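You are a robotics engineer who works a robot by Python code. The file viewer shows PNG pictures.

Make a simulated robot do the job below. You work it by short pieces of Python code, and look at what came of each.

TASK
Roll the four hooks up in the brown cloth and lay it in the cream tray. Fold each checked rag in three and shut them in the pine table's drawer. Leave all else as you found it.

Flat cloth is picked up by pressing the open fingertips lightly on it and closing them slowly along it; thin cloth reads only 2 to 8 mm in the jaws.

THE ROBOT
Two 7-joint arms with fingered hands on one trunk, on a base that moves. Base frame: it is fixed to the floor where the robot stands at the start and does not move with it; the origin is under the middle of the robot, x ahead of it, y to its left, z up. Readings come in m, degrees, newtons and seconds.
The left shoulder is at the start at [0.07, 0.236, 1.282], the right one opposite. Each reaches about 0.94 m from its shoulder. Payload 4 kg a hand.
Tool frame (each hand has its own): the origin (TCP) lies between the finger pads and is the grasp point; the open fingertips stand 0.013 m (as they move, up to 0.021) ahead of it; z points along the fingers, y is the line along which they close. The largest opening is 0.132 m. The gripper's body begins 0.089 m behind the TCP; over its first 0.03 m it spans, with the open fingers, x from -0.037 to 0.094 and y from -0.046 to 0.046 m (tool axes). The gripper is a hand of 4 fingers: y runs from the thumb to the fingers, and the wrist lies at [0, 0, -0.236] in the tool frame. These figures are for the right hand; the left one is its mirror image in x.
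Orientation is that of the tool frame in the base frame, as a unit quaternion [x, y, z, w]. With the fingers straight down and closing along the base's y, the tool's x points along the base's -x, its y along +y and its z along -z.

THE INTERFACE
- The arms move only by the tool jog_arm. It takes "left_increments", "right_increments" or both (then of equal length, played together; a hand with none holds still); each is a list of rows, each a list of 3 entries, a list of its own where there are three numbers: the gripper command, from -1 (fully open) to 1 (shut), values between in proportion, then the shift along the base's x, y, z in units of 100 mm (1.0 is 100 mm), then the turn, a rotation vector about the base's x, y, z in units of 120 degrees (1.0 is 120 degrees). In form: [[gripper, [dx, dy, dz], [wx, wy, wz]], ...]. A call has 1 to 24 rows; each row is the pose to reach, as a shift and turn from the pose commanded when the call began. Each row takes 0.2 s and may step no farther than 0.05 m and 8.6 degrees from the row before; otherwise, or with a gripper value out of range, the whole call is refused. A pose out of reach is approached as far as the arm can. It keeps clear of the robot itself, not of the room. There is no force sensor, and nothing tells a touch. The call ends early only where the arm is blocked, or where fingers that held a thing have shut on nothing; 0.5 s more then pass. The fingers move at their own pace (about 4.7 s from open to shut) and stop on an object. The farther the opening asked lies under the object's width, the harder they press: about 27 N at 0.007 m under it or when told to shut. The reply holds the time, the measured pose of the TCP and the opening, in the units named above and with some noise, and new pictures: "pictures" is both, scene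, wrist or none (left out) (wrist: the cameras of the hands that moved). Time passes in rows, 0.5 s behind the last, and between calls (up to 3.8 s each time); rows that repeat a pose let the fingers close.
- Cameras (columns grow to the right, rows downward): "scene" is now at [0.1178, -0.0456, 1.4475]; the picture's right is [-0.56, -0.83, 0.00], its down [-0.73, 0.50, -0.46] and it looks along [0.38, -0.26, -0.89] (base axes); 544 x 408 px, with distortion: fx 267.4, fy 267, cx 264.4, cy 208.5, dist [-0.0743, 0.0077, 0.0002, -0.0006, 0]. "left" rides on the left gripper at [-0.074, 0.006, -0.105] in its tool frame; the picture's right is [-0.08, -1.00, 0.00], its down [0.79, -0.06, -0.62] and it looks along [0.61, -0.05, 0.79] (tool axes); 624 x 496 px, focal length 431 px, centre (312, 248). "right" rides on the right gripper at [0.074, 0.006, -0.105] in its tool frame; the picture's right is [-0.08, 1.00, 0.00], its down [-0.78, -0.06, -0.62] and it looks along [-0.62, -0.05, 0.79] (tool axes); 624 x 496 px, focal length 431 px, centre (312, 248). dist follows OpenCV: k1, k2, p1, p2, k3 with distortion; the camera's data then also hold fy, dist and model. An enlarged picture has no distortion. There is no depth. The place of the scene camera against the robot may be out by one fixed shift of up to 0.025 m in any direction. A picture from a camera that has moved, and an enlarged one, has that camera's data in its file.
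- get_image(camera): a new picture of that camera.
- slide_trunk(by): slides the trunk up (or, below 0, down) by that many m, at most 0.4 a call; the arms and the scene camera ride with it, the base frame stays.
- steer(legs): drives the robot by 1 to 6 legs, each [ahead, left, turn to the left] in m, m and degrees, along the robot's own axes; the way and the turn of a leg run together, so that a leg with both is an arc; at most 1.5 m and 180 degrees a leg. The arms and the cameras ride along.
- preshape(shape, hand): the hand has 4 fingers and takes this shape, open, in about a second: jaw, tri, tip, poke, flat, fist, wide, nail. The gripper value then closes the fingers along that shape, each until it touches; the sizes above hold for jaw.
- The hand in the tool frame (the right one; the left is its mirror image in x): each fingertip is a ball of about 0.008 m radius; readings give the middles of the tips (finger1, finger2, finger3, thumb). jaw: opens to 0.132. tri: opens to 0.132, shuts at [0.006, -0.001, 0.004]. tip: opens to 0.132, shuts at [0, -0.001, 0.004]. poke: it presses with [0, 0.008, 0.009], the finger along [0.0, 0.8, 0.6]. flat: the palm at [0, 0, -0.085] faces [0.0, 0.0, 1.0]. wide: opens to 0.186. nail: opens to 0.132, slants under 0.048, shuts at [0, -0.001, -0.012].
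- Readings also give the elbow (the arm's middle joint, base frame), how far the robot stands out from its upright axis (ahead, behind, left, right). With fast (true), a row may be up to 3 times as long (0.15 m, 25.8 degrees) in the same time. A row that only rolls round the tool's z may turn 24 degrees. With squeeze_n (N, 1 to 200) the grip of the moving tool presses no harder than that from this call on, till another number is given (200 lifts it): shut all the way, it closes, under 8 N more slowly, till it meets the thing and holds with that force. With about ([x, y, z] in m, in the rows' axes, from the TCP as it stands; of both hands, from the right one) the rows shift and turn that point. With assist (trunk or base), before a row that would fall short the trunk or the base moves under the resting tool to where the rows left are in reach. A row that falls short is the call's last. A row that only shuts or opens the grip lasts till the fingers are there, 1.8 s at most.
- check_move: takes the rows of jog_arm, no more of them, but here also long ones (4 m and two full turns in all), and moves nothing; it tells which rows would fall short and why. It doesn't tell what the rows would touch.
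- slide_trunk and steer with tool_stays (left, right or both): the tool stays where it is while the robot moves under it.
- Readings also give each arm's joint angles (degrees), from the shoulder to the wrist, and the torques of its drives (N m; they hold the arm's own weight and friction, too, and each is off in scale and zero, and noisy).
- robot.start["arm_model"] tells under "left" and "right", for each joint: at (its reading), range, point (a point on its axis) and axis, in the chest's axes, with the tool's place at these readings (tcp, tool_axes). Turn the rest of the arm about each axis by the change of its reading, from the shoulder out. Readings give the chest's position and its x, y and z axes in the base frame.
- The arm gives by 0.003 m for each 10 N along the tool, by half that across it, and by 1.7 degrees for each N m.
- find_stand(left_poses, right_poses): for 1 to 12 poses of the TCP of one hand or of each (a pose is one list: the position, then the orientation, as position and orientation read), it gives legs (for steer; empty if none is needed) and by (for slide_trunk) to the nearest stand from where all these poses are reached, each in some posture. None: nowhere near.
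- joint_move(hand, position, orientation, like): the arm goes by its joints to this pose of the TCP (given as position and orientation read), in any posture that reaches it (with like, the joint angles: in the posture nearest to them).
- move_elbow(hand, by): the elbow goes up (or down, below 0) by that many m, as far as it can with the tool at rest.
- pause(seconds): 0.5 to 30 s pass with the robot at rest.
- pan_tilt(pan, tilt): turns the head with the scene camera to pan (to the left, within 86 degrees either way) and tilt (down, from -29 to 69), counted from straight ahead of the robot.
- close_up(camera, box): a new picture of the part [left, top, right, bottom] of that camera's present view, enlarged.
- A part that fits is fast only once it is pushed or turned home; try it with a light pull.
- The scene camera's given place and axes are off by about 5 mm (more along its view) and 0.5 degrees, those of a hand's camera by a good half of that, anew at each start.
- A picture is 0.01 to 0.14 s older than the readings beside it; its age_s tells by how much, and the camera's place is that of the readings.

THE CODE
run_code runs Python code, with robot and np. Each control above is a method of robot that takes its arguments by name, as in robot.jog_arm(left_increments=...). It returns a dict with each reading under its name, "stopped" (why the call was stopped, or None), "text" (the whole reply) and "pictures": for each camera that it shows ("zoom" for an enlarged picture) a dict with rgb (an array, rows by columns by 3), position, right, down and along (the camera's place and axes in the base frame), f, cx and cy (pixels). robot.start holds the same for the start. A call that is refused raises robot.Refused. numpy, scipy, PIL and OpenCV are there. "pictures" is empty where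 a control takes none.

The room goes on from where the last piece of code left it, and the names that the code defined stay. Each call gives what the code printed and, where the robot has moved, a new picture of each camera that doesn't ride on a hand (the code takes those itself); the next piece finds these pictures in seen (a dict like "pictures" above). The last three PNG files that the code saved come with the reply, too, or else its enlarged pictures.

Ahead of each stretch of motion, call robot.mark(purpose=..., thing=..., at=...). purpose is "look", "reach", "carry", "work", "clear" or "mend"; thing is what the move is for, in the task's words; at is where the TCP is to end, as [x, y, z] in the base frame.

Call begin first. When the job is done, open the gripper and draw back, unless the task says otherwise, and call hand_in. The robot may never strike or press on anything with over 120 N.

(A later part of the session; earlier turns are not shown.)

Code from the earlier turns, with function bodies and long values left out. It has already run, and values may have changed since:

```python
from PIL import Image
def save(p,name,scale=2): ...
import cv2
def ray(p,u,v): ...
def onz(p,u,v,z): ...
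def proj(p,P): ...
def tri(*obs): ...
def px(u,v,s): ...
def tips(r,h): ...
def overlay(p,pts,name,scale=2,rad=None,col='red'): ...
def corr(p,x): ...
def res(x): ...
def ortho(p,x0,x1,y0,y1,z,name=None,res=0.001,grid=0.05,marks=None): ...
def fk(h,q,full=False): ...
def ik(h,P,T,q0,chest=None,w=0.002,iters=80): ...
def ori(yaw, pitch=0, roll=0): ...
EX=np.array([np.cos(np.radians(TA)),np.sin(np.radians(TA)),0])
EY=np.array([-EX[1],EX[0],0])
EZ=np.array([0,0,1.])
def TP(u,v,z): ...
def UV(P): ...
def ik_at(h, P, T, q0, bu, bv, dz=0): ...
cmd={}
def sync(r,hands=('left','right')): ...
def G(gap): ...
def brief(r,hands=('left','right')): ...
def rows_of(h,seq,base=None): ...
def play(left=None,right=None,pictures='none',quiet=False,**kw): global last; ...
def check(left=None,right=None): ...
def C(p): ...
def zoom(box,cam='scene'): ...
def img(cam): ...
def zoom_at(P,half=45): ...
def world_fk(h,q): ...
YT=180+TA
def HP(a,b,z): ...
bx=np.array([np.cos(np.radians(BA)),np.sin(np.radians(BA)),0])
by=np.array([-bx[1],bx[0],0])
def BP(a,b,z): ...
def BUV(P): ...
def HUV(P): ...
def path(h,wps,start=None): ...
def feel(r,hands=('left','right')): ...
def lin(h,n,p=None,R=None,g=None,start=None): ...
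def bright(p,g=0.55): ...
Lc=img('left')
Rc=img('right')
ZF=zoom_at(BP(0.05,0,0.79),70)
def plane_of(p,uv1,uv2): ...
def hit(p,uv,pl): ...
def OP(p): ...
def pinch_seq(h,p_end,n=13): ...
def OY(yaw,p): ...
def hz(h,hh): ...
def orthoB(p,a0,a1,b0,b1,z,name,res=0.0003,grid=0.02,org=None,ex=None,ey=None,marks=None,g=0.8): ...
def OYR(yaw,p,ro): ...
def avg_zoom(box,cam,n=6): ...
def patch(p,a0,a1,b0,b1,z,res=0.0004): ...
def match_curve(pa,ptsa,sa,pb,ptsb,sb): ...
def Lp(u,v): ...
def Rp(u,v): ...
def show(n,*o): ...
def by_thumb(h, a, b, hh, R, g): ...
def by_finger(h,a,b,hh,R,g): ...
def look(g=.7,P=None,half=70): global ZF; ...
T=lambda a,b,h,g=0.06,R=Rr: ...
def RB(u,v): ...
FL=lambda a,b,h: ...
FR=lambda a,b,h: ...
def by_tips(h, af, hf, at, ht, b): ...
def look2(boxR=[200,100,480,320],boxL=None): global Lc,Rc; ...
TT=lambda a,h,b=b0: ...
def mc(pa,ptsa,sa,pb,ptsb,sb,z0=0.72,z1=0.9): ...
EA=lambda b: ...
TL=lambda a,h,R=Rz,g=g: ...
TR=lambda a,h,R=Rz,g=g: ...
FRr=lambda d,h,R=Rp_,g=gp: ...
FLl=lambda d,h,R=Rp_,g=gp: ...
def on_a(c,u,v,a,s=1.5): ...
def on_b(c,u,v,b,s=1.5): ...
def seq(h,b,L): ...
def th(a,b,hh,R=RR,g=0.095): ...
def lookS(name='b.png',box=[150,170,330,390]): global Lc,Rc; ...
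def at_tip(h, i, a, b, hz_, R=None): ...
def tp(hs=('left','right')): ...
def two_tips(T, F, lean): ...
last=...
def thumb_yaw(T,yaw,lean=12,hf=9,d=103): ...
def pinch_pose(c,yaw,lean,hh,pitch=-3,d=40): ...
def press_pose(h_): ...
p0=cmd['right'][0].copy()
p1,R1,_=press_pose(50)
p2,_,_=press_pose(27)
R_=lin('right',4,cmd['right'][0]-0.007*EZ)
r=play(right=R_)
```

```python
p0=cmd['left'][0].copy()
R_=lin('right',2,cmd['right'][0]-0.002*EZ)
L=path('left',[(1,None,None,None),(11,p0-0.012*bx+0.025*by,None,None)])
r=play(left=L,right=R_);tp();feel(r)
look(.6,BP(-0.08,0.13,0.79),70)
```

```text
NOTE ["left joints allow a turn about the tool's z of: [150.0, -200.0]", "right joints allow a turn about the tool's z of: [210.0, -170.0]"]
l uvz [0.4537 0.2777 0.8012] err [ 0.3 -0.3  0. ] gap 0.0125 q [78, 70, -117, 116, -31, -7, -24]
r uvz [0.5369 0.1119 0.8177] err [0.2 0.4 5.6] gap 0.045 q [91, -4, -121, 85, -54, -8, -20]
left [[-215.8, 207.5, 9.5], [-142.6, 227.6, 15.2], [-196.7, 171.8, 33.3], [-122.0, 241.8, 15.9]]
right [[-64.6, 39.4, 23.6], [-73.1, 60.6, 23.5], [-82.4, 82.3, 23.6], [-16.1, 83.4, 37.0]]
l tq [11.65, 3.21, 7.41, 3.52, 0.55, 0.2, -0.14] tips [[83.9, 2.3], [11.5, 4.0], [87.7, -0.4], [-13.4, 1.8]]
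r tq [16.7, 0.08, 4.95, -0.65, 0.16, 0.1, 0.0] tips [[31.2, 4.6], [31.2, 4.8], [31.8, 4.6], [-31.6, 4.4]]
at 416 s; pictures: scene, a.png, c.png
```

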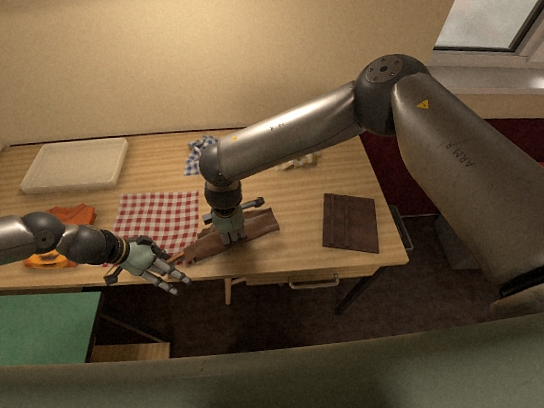

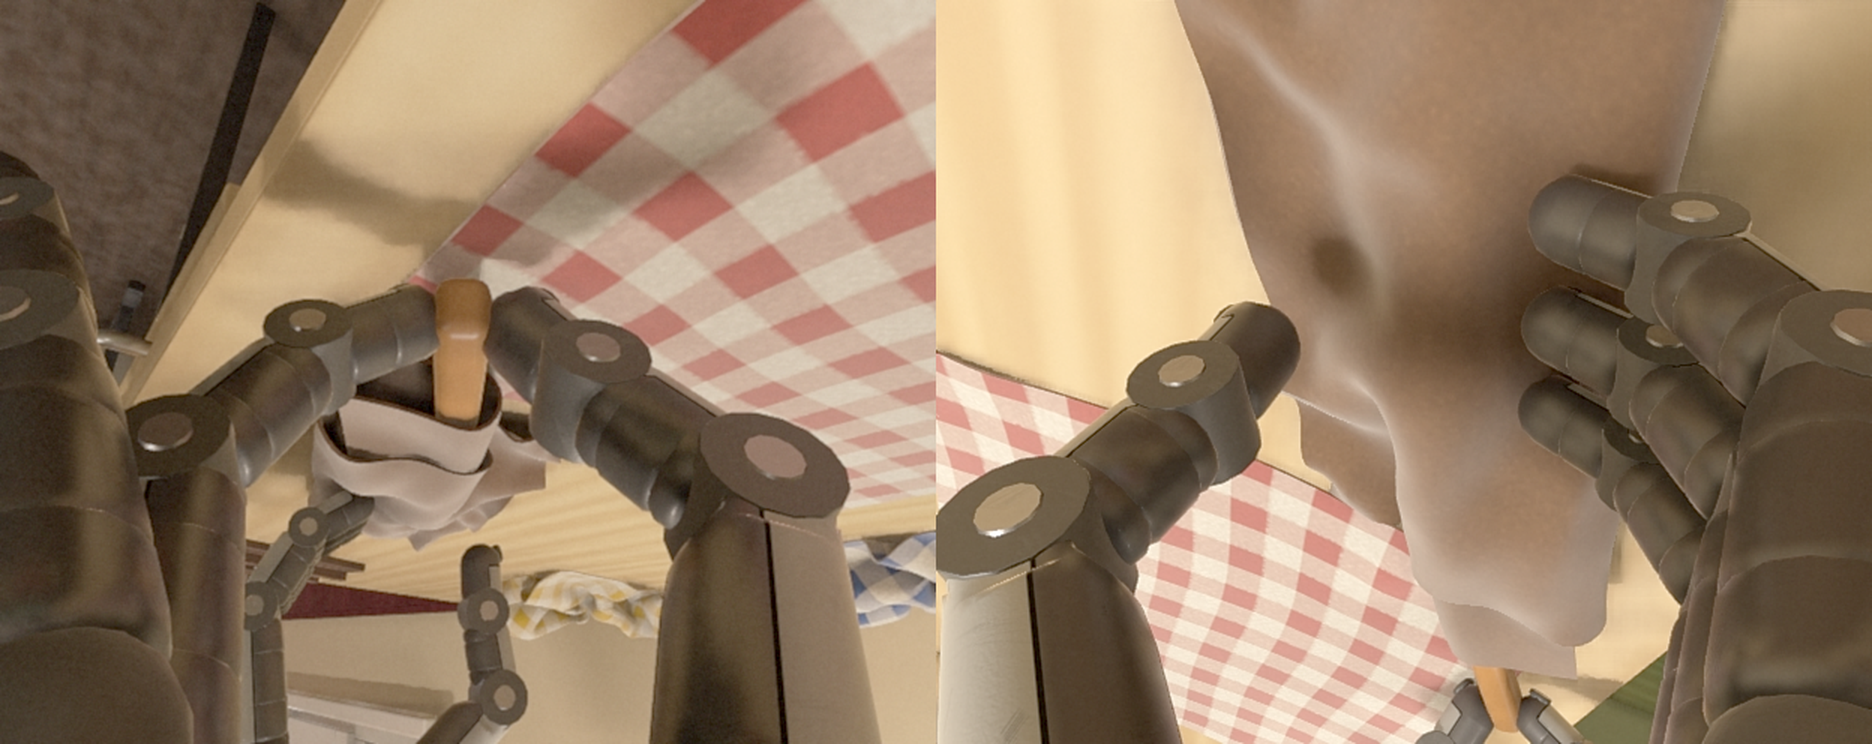

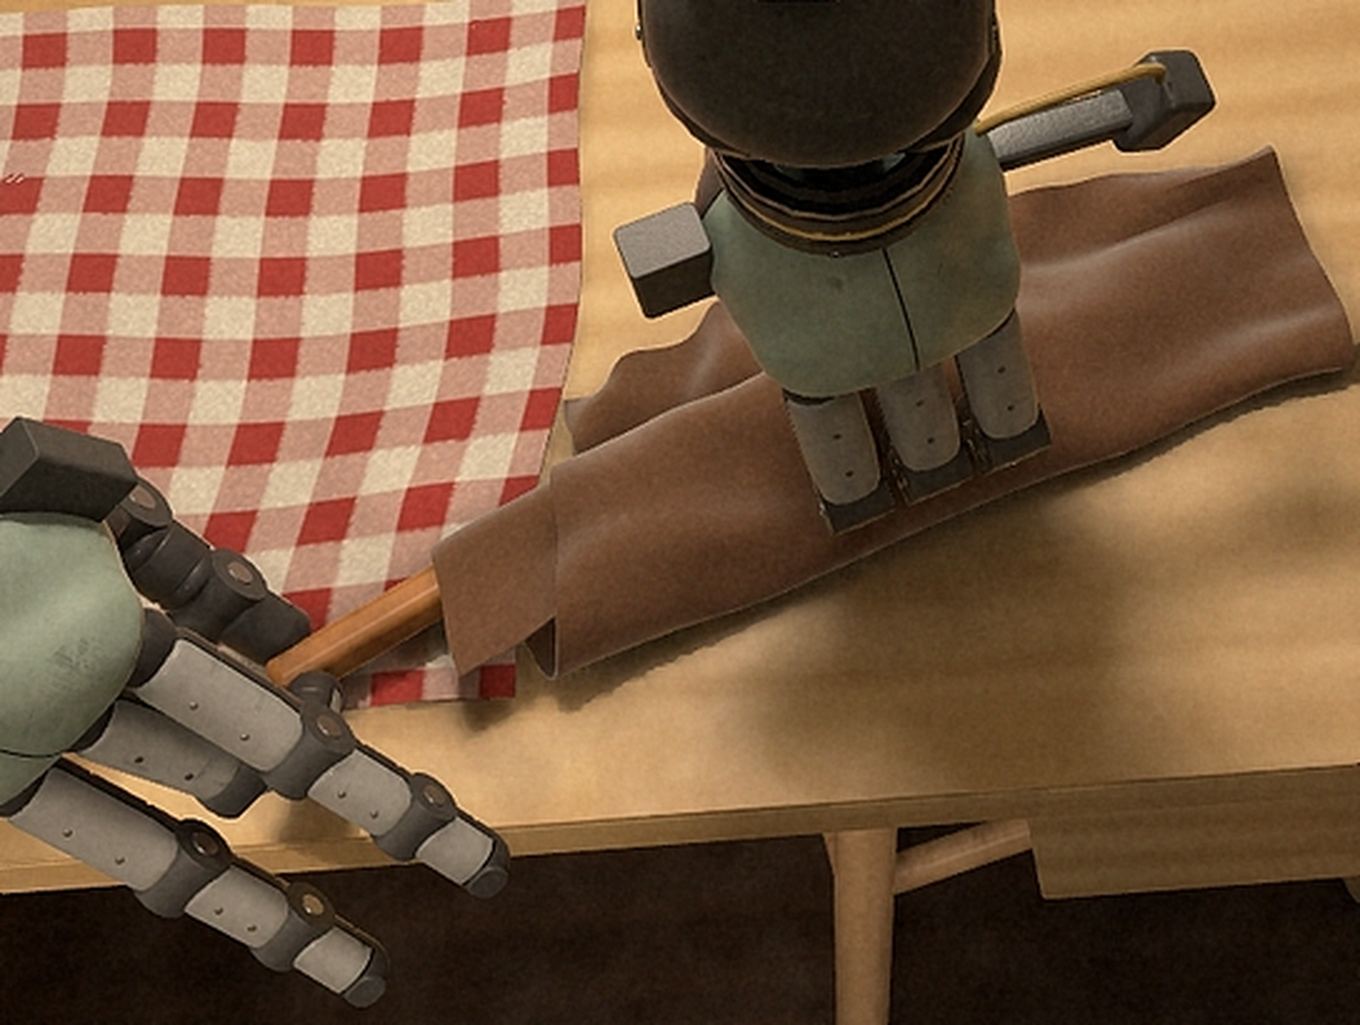

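```python
p1,R1,_=pinch_pose((-116,239),202,27,14)
p2,R2,_=pinch_pose((-99,196),201.5,27,13)
R_=lin('right',2,cmd['right'][0]+0.003*EZ)
L=path('left',[(4,p1,R1,None),(11,p2,R2,None)])
check(left=L)
r=play(left=L,right=R_);tp();feel(r)
look(.6,BP(-0.07,0.10,0.79),70)
```

```text
every row is in reach
left fingertips at the last pose, as now bent (base frame): [[0.42, 0.189, 0.792], [0.496, 0.186, 0.797], [0.428, 0.15, 0.815], [0.52, 0.193, 0.797]]
NOTE ["left joints allow a turn about the tool's z of: [150.0, -200.0]", "right joints allow a turn about the tool's z of: [210.0, -170.0]"]
l uvz [0.4856 0.2389 0.8002] err [0.5 0.  0. ] gap 0.0125 q [81, 60, -117, 109, -34, -1, -27]
r uvz [0.5368 0.112  0.8181] err [0.1 0.5 3. ] gap 0.0445 q [91, -4, -121, 86, -54, -8, -20]
left [[-186.5, 185.1, 8.8], [-110.9, 191.5, 14.2], [-174.2, 146.6, 32.7], [-88.1, 201.7, 14.8]]
right [[-63.7, 40.9, 23.9], [-73.1, 60.8, 23.8], [-80.9, 83.2, 23.8], [-16.2, 83.5, 37.5]]
l tq [13.51, 1.99, 8.1, 2.74, 0.59, 0.17, -0.1] tips [[83.9, 2.3], [11.5, 4.0], [87.7, -0.4], [-13.4, 1.8]]
r tq [19.67, 0.3, 6.31, -0.73, 0.16, -0.05, 0.0] tips [[29.8, 4.9], [31.2, 4.8], [30.1, 5.1], [-31.6, 4.4]]
at 420 s; pictures: scene, a.png, c.png
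```

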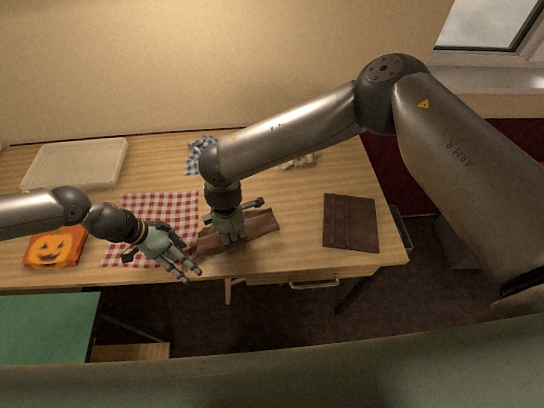

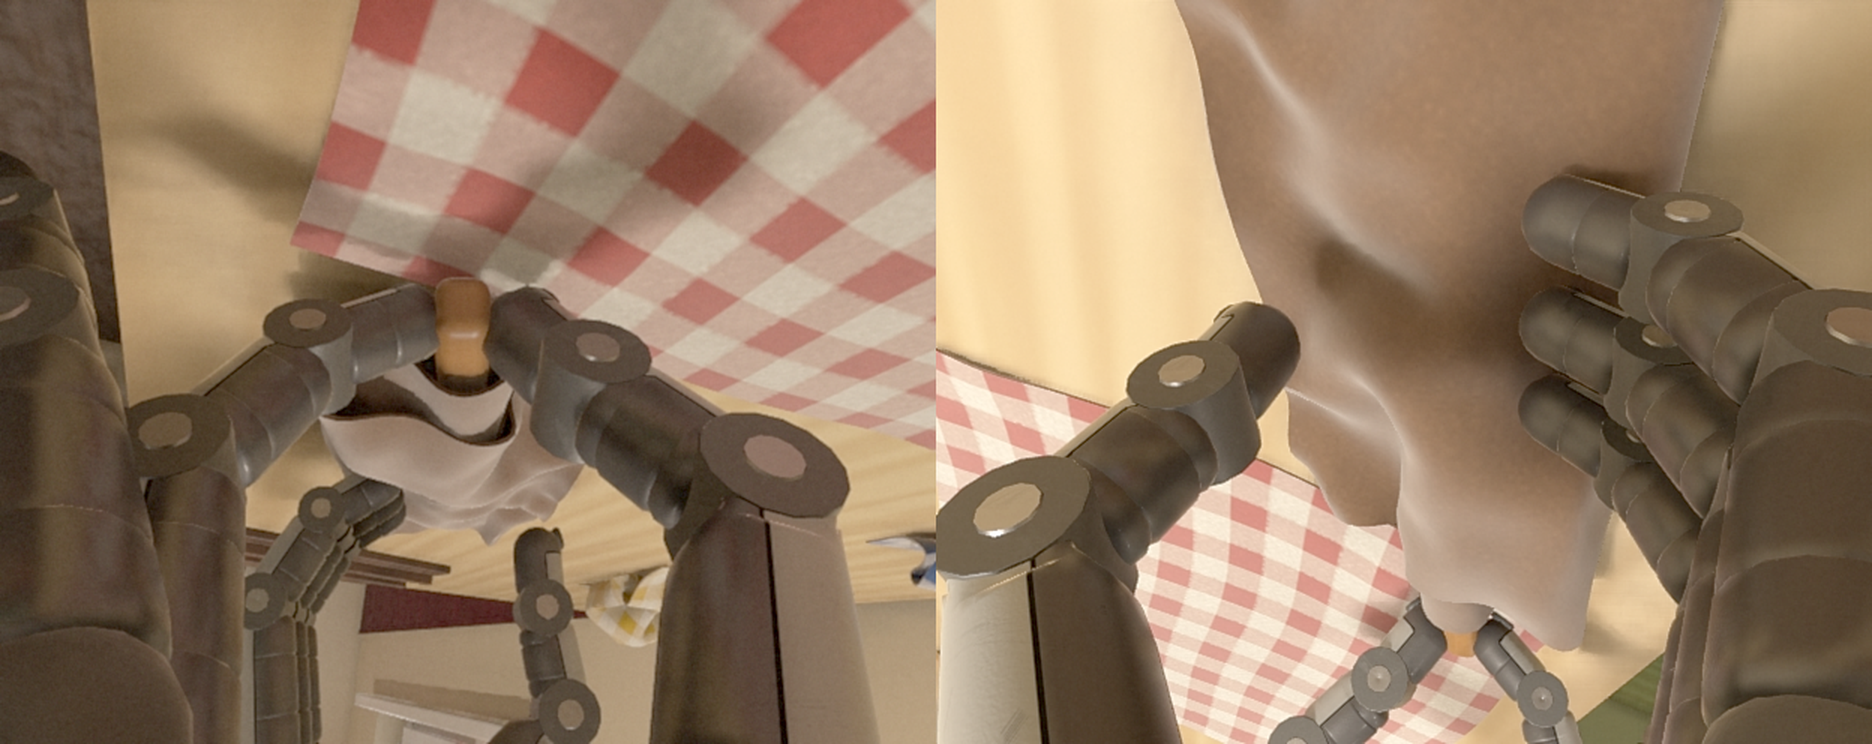

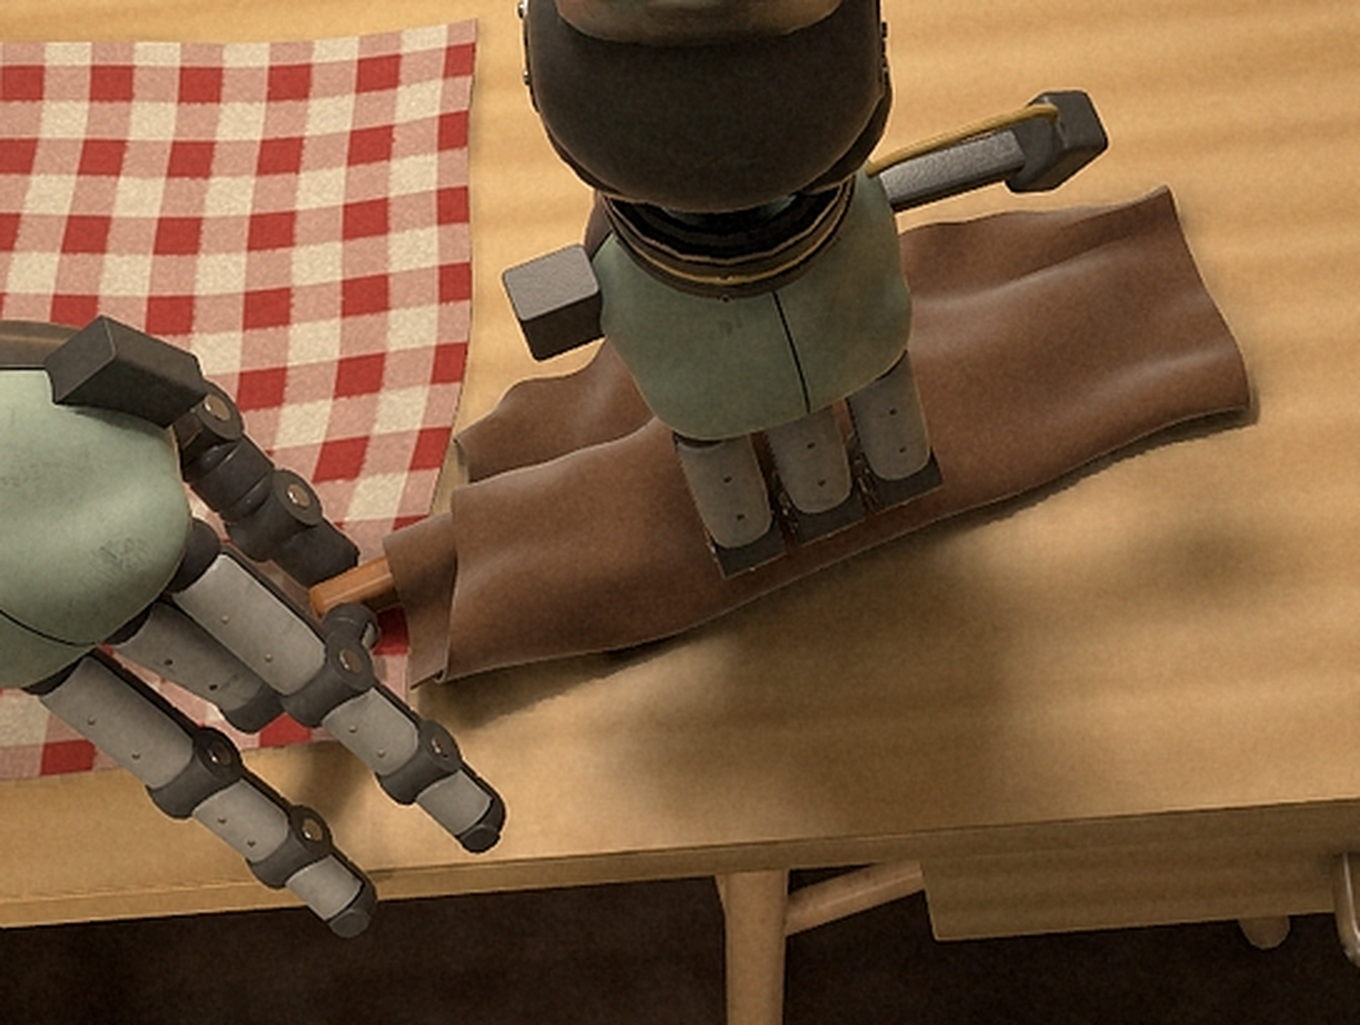

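```python
p2,R2,_=pinch_pose((-86,162),201,27,11.5)
L=path('left',[(10,p2,R2,None)])
check(left=L)
r=play(left=L);tp();feel(r)
look(.6,BP(-0.07,0.09,0.79),70)
```

```text
every row is in reach
left fingertips at the last pose, as now bent (base frame): [[0.429, 0.154, 0.79], [0.505, 0.151, 0.795], [0.437, 0.115, 0.813], [0.528, 0.158, 0.796]]
NOTE ["left joints allow a turn about the tool's z of: [150.0, -200.0]"]
l uvz [0.4984 0.2051 0.799 ] err [1.2 0.5 0.3] gap 0.0125 q [80, 55, -115, 108, -35, -2, -24]
left [[-172.9, 152.2, 7.7], [-97.2, 158.1, 13.1], [-160.8, 113.6, 31.6], [-74.3, 168.2, 13.6]]
right [[-64.7, 39.4, 22.9], [-72.8, 62.4, 23.3], [-81.2, 83.1, 23.3], [-16.5, 83.5, 37.1]]
l tq [14.82, 1.26, 8.08, 3.38, 0.72, 0.42, -0.15] tips [[83.9, 2.3], [11.5, 4.0], [87.7, -0.4], [-13.4, 1.8]]
r tq [20.14, -0.12, 6.82, -0.98, 0.13, -0.18, 0.04] tips [[31.2, 5.3], [30.0, 5.1], [30.1, 5.1], [-31.6, 4.4]]
at 423 s; pictures: scene, a.png, c.png
```

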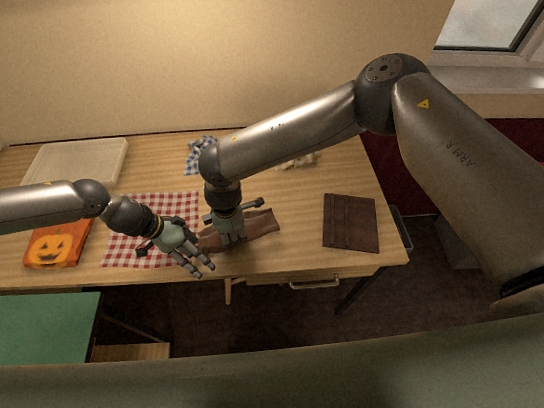

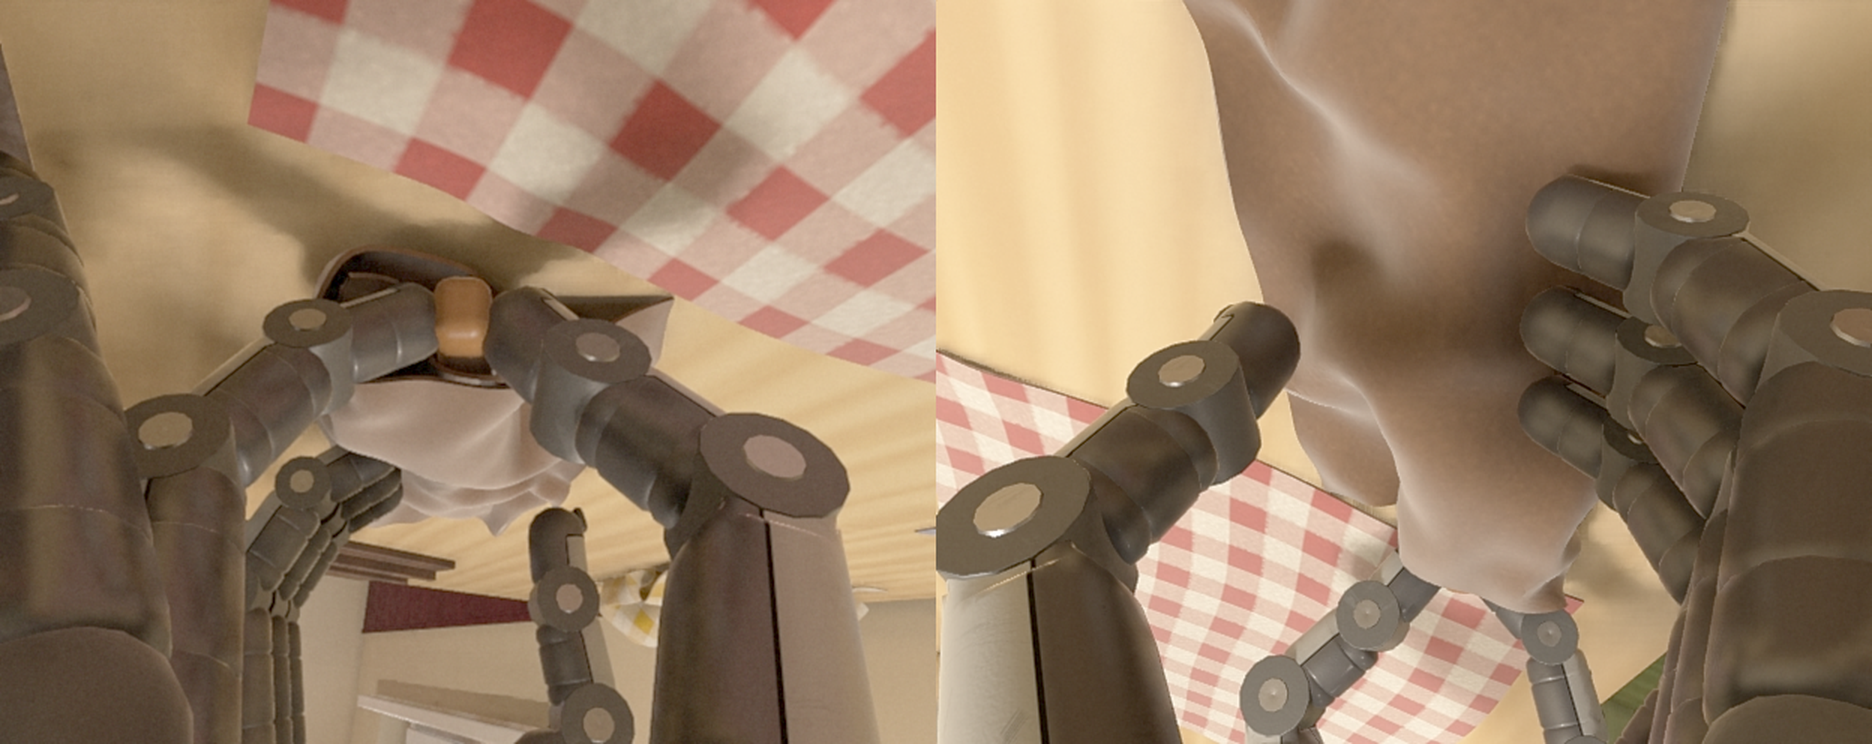

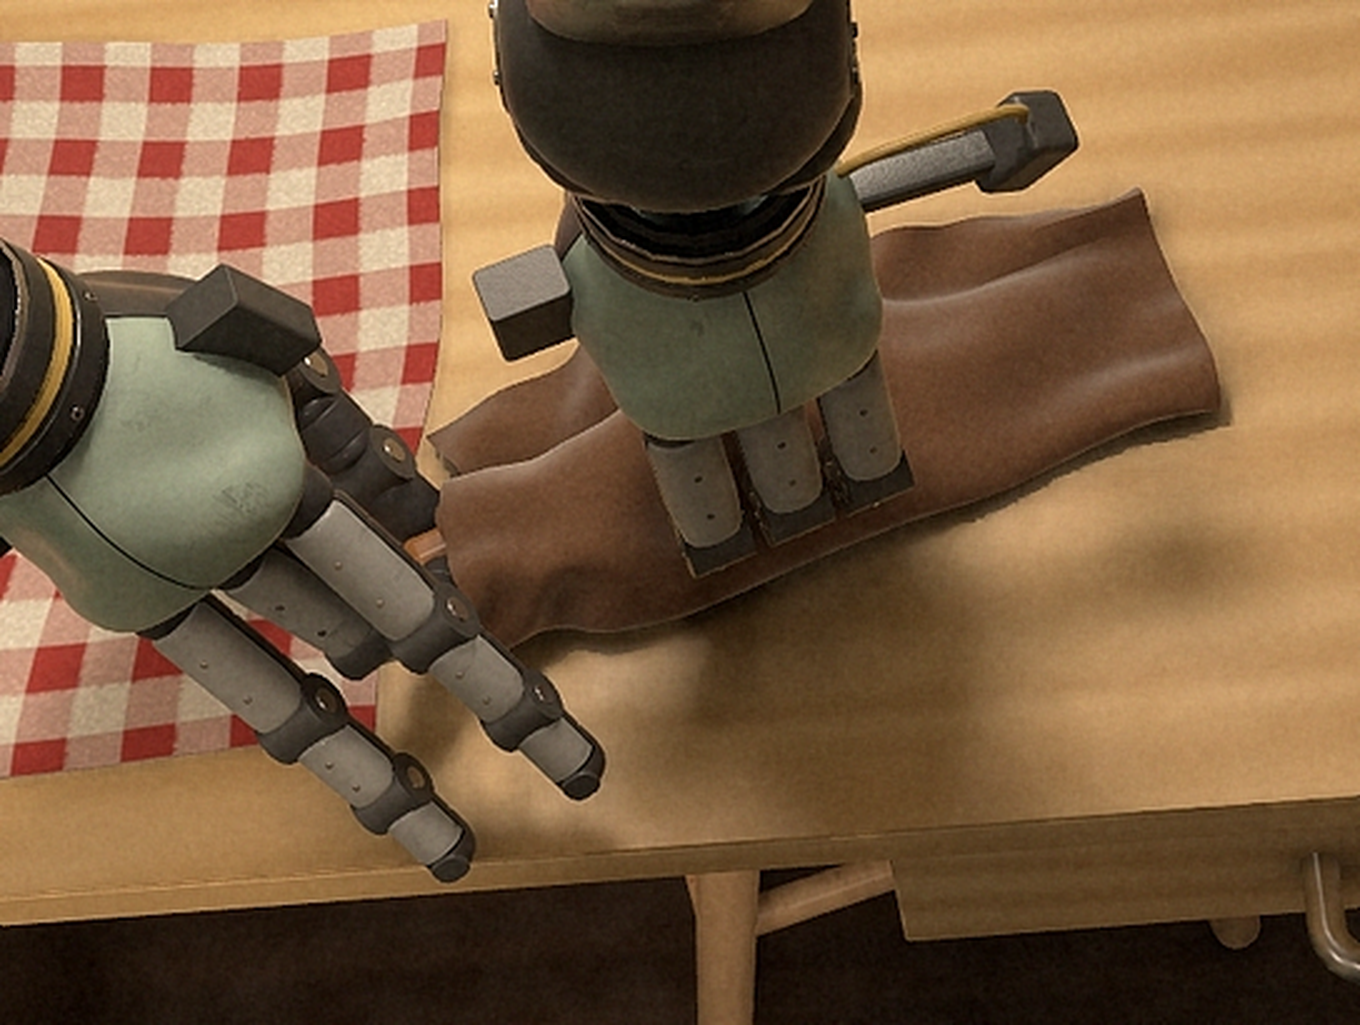

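```python
def thumbF(T,yaw,lean,d,dh):
    return two_tips(T,(T[0]+d*np.cos(np.radians(yaw)),T[1]+d*np.sin(np.radians(yaw)),T[2]+dh),lean)
p0=cmd['left'][0].copy()
w1=thumbF((-82,189,14),201,30,50,3);w2=thumbF((-93,184,11),201,33,64,6);w3=thumbF((-84,157.5,9),201,33,66,6);w4=thumbF((-92,183,16),201,28,66,6)
L=path('left',[(3,p0,None,0.022),(4,w1[0],w1[1],0.034),(3,w2[0],w2[1],0.048),(1,None,None,None),(7,w3[0],w3[1],0.050),(4,w4[0],w4[1],0.050)])
check(left=L)
r=play(left=L,squeeze_n=10);tp();feel(r)
look(.6,BP(-0.07,0.09,0.79),70)
```

```text
every row is in reach
left fingertips at the last pose, as now bent (base frame): [[0.393, 0.168, 0.801], [0.47, 0.165, 0.803], [0.402, 0.129, 0.824], [0.493, 0.171, 0.803]]
NOTE ["left joints allow a turn about the tool's z of: [150.0, -200.0]"]
l uvz [0.4613 0.2146 0.8064] err [ 0.5 -0.3  0.2] gap 0.0493 q [80, 60, -116, 113, -34, -2, -25]
left [[-228.3, 159.3, 32.6], [-153.1, 158.4, 21.4], [-210.0, 122.9, 52.8], [-91.6, 182.7, 16.6]]
right [[-65.1, 39.4, 23.2], [-73.8, 60.8, 23.9], [-82.7, 82.6, 23.0], [-16.8, 83.4, 37.4]]
l tq [13.23, 1.85, 7.79, 2.84, 0.48, 0.25, -0.06] tips [[102.2, -11.9], [31.6, 5.6], [100.0, -10.8], [-34.7, 4.3]]
r tq [20.16, 0.36, 6.55, -1.1, 0.14, -0.22, 0.0] tips [[31.2, 5.3], [31.2, 4.6], [31.5, 5.4], [-31.6, 4.4]]
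at 429 s; pictures: scene, a.png, c.png
```

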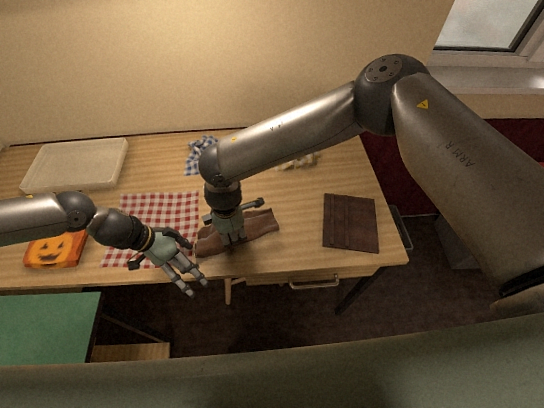

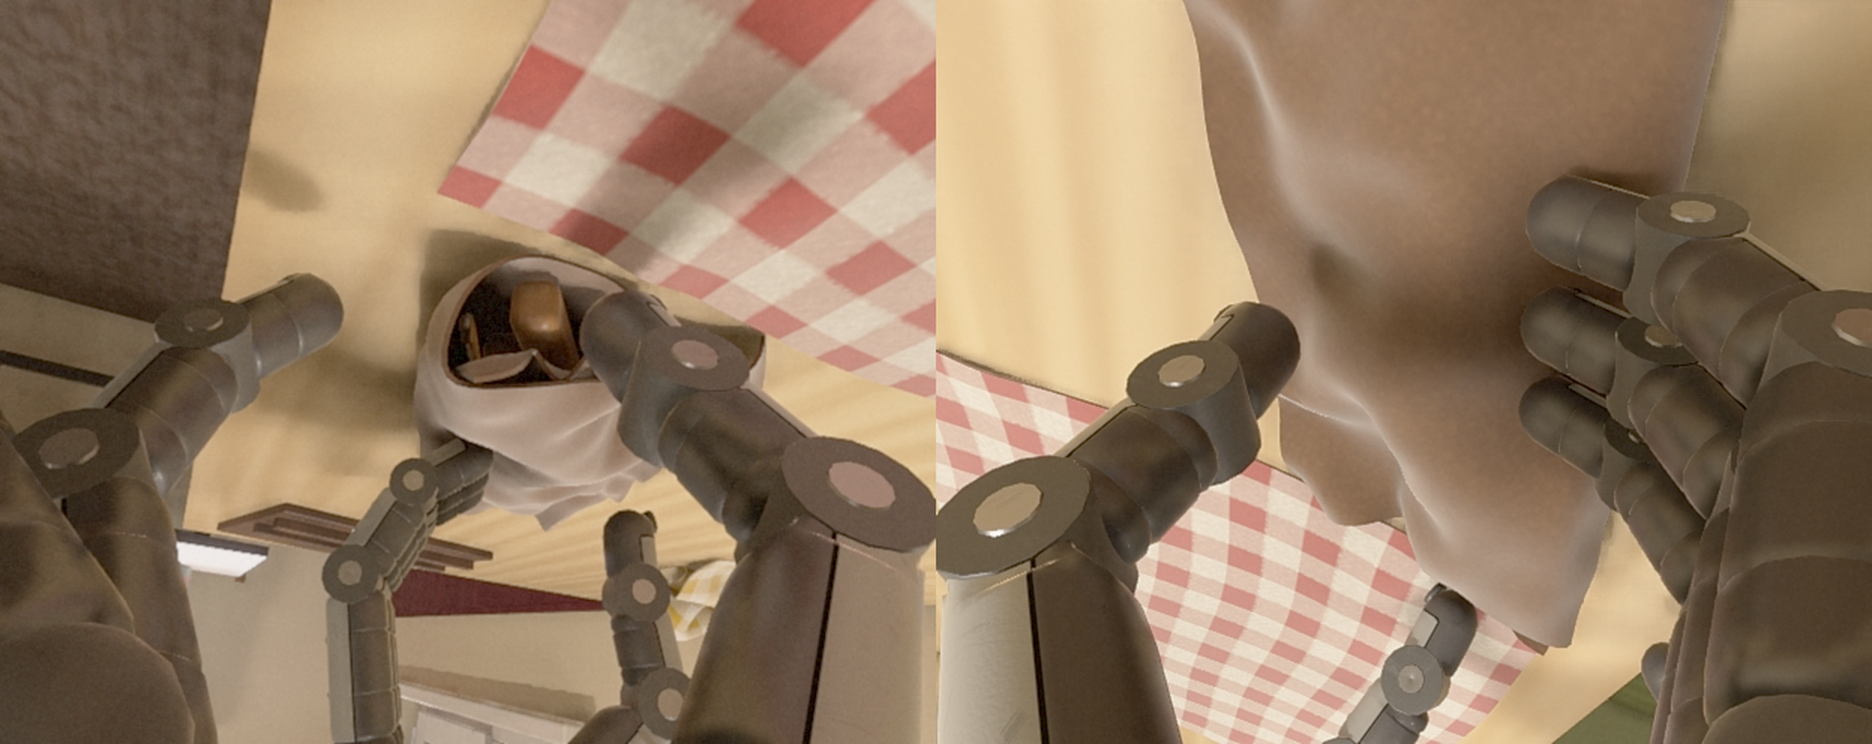

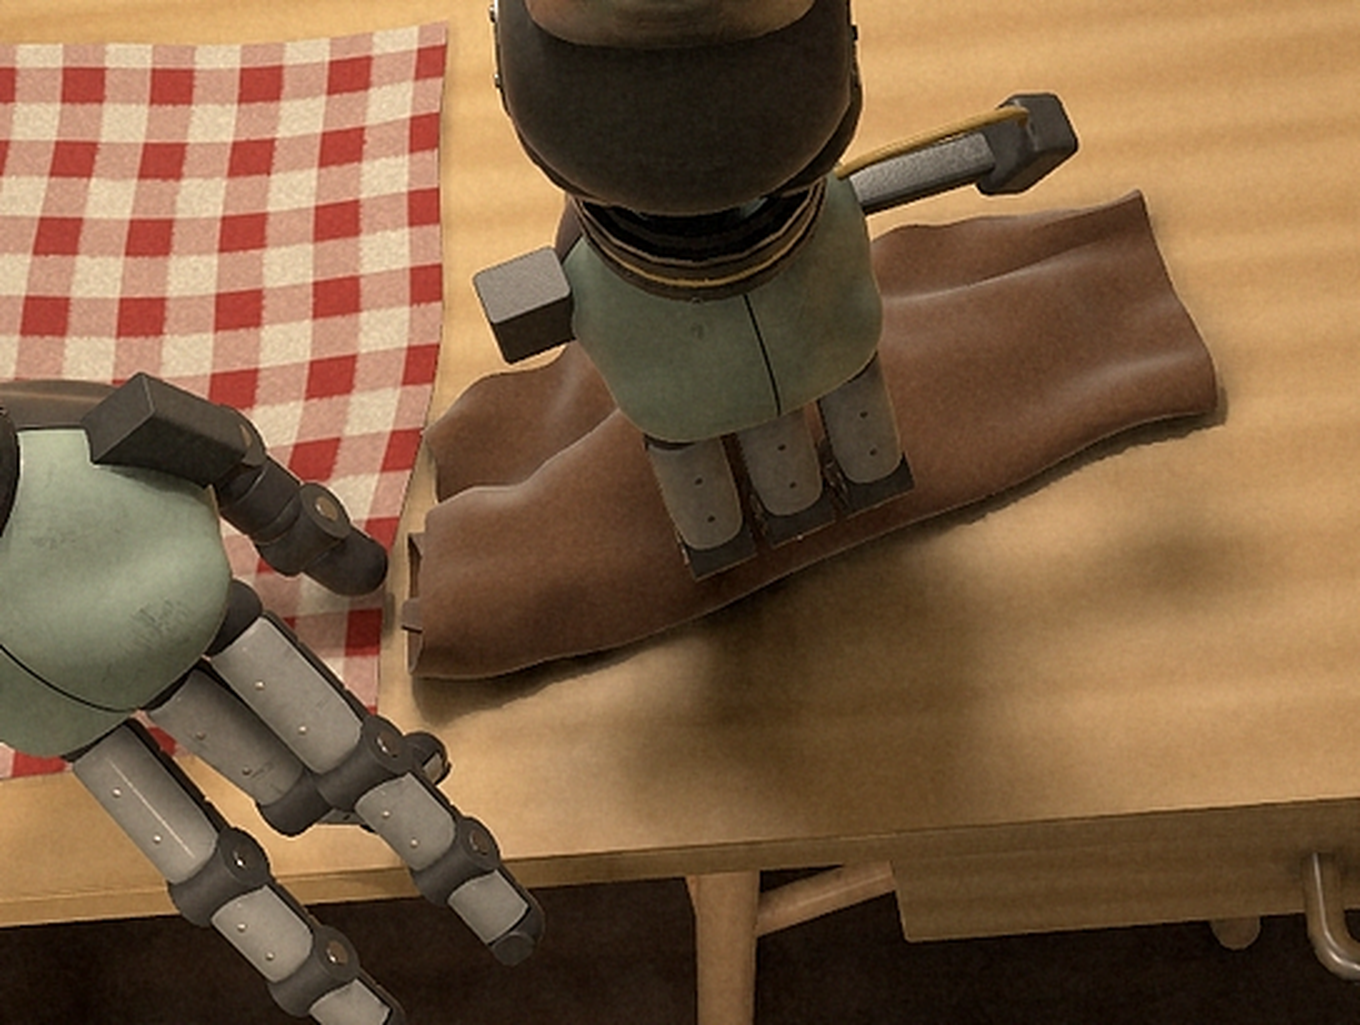

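```python
Z3=zoom([270,150,430,280],'left');Image.fromarray(cv2.resize(bright(Z3,.4)['rgb'],None,fx=2,fy=2,interpolation=cv2.INTER_CUBIC)).save('b.png')
for hh in(4,6,8,10,12):print(hh,np.round(BUV(onz(Lc,*px(536,305,1.5),0.783+hh/1e3))*1000,1))
print(np.round(BUV(onz(Lc,*px(536,257,1.5),0.781))*1000,1))
orthoB(ZF,-0.16,0.05,-0.10,0.22,0.797,'c.png',res=0.00025)
```

```text
4 [-103.8  163.1  787. ]
6 [-105.4  166.1  789. ]
8 [-107.   169.1  791. ]
10 [-108.6  172.1  793. ]
12 [-110.1  175.1  795. ]
[-109.8  172.2  781. ]
at 429 s; pictures: b.png, c.png
```

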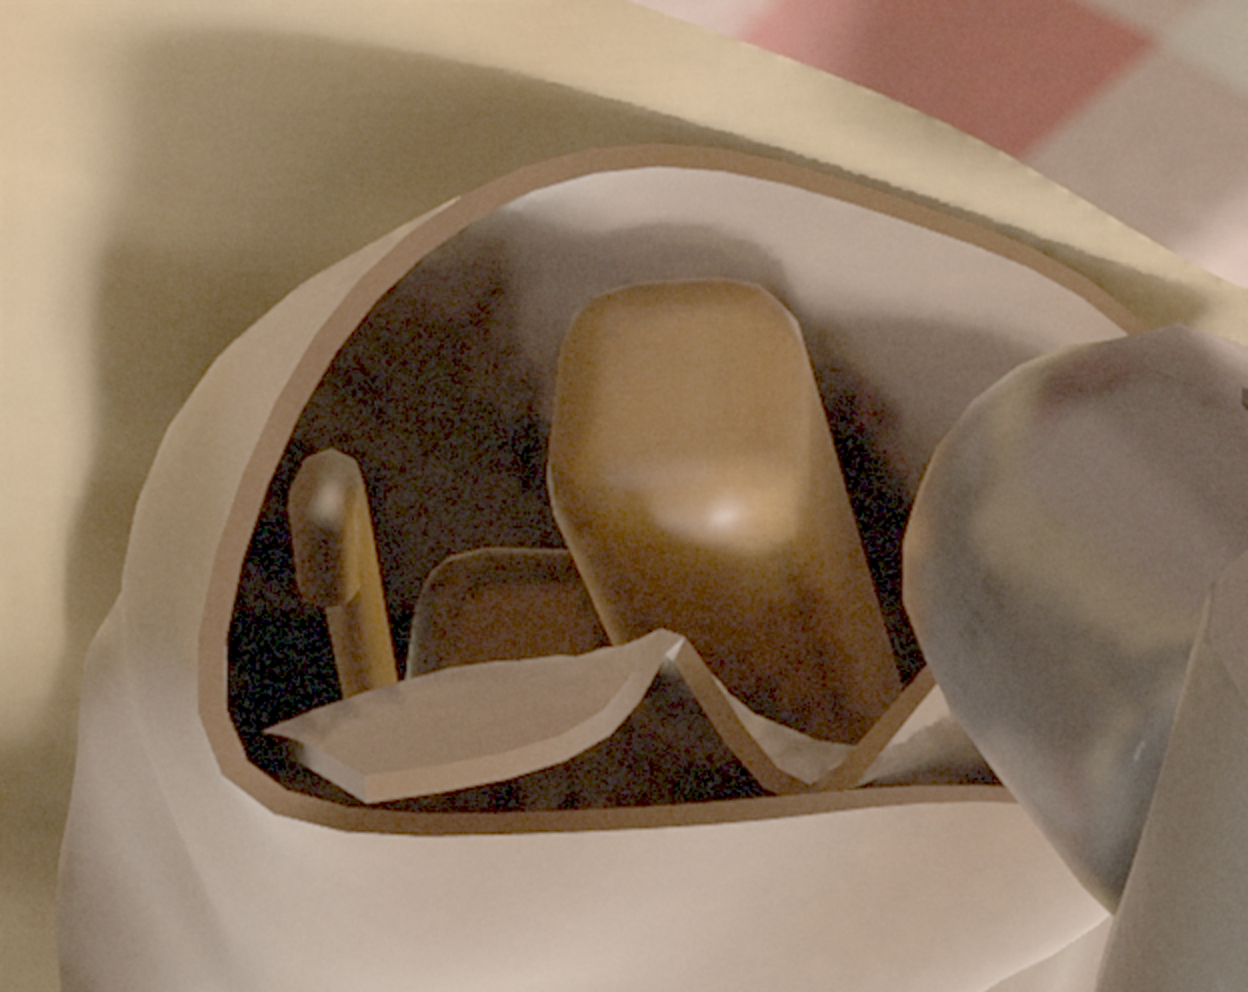

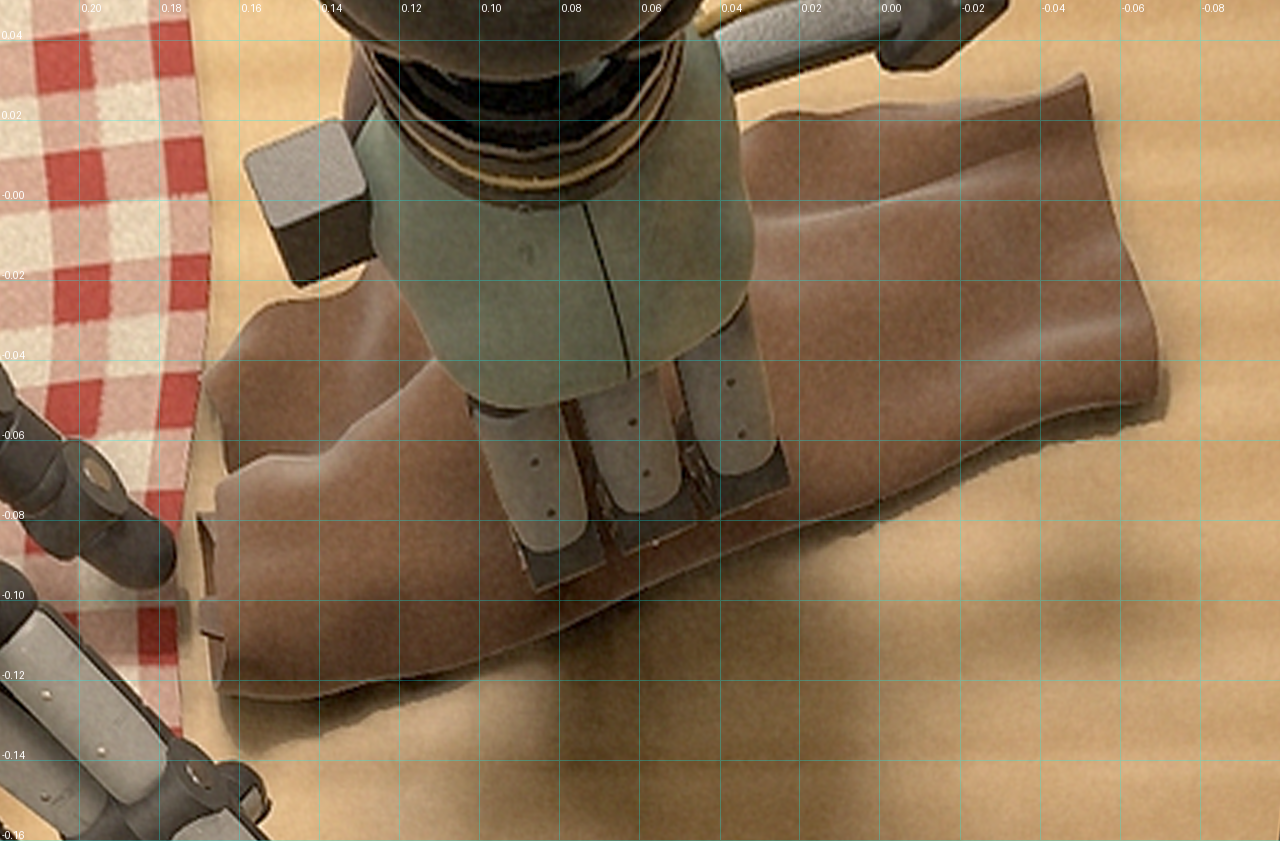

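```python
q0=last['left_joint angles']
print(robot.start['arm_model']['left'] if False else [ (j['range']) for j in robot.start['arm_model']['left']['joints']] if 'joints' in robot.start['arm_model']['left'] else robot.start['arm_model']['left'])
for yaw in (YT,YT-180):
  for pit,u,z in((45,0.89,0.83),(30,0.87,0.81),(15,0.84,0.80),(8,0.83,0.80)):
    for q7 in ([-10] if yaw==YT else [170,-170]):
        qq=[90,20,-115,60,-60,0,q7]
        print(round(yaw),pit,ik_at('left',TP(u,0.645,z),ori(yaw,pit),qq,0.17,0.13))
S=C(img('scene'));zt=zoom_at(TP(0.87,0.67,0.80),75);zt=C(zt)
save(zt,'a.png',2) if False else Image.fromarray(cv2.resize(bright(zt,.9)['rgb'],None,fx=2,fy=2,interpolation=cv2.INTER_CUBIC)).save('a.png')
orthoB(zt,0.70,1.04,0.46,0.90,0.79,'b.png',res=0.0004,grid=0.02,org=np.zeros(3),ex=EX,ey=EY,g=1.0)
```

```text
{'at': [14.15, -0.7, -30.84, 100.34, 15.7, -113.8, 105.55], 'range': [[-66.0, 170.0], [-23.0, 147.0], [-147.0, 147.0], [2.0, 144.0], [-84.0, 84.0], [-115.0, 115.0], [-172.0, 172.0]], 'point': [[0.0666, 0.1643, 0.0002], [0.0666, 0.2376, 0.0001], [0.0923, 0.2361, -0.1009], [0.1784, 0.2167, -0.3296], [0.4072, 0.0729, -0.2492], [0.4762, 0.0532, -0.2174], [0.4764, 0.0535, -0.2724]], 'axis': [[0.0, -1.0, 0.0016], [0.969, 0.0004, 0.247], [-0.2469, 0.0139, 0.9689], [-0.4993, -0.8587, -0.115], [-0.392, 0.1056, 0.9139], [-0.2716, -0.9624, -0.0053], [-0.004, -0.0044, 1.0]], 'slides': [False, False, False, False, False, False, False], 'tcp': [0.4772, 0.0543, -0.4537], 'tool_axes': [[-1.0, 0.0036, -0.004], [0.0036, 1.0, 0.0044], [0.004, 0.0044, -1.0]]}
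174 45 (array([  86.,   64., -133.,   71.,   -2.,   -4.,  -69.]), np.float64(0.0), np.float64(0.0), array([0.41, 0.67, 1.25]))
174 30 (array([  87.,   60., -130.,   65.,  -21.,    5.,  -68.]), np.float64(0.0), np.float64(0.0), array([0.43, 0.66, 1.25]))
174 15 (array([  87.,   53., -129.,   55.,  -38.,   15.,  -70.]), np.float64(0.0), np.float64(0.0), array([0.46, 0.63, 1.25]))
174 8 (array([  86.,   48., -130.,   47.,  -45.,   23.,  -72.]), np.float64(0.0), np.float64(0.0), array([0.49, 0.61, 1.24]))
-6 45 (array([  84.,   65., -130.,   71.,   -3.,   -4.,  110.]), np.float64(0.0), np.float64(0.0), array([0.4 , 0.67, 1.24]))
-6 45 (array([  89.,   34., -145.,   80.,  -51.,  -53., -170.]), np.float64(0.0676), np.float64(44.4), array([0.53, 0.55, 1.25]))
-6 30 (array([  86.,   60., -128.,   65.,  -22.,    4.,  111.]), np.float64(0.0), np.float64(0.0), array([0.43, 0.66, 1.25]))
-6 30 (array([  90.,   35., -145.,   81.,  -53.,  -43., -170.]), np.float64(0.075), np.float64(47.4), array([0.53, 0.55, 1.26]))
-6 15 (array([  88.,   53., -133.,   56.,  -36.,   17.,  112.]), np.float64(0.0), np.float64(0.0), array([0.47, 0.63, 1.25]))
-6 15 (array([  93.,   36., -145.,   84.,  -56.,  -34., -170.]), np.float64(0.0826), np.float64(50.4), array([0.53, 0.56, 1.27]))
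-6 8 (array([  86.,   48., -130.,   47.,  -45.,   23.,  108.]), np.float64(0.0), np.float64(0.0), array([0.49, 0.61, 1.24]))
-6 8 (array([  94.,   36., -145.,   85.,  -58.,  -29., -170.]), np.float64(0.0867), np.float64(52.3), array([0.53, 0.56, 1.28]))
at 429 s; pictures: a.png, b.png
```

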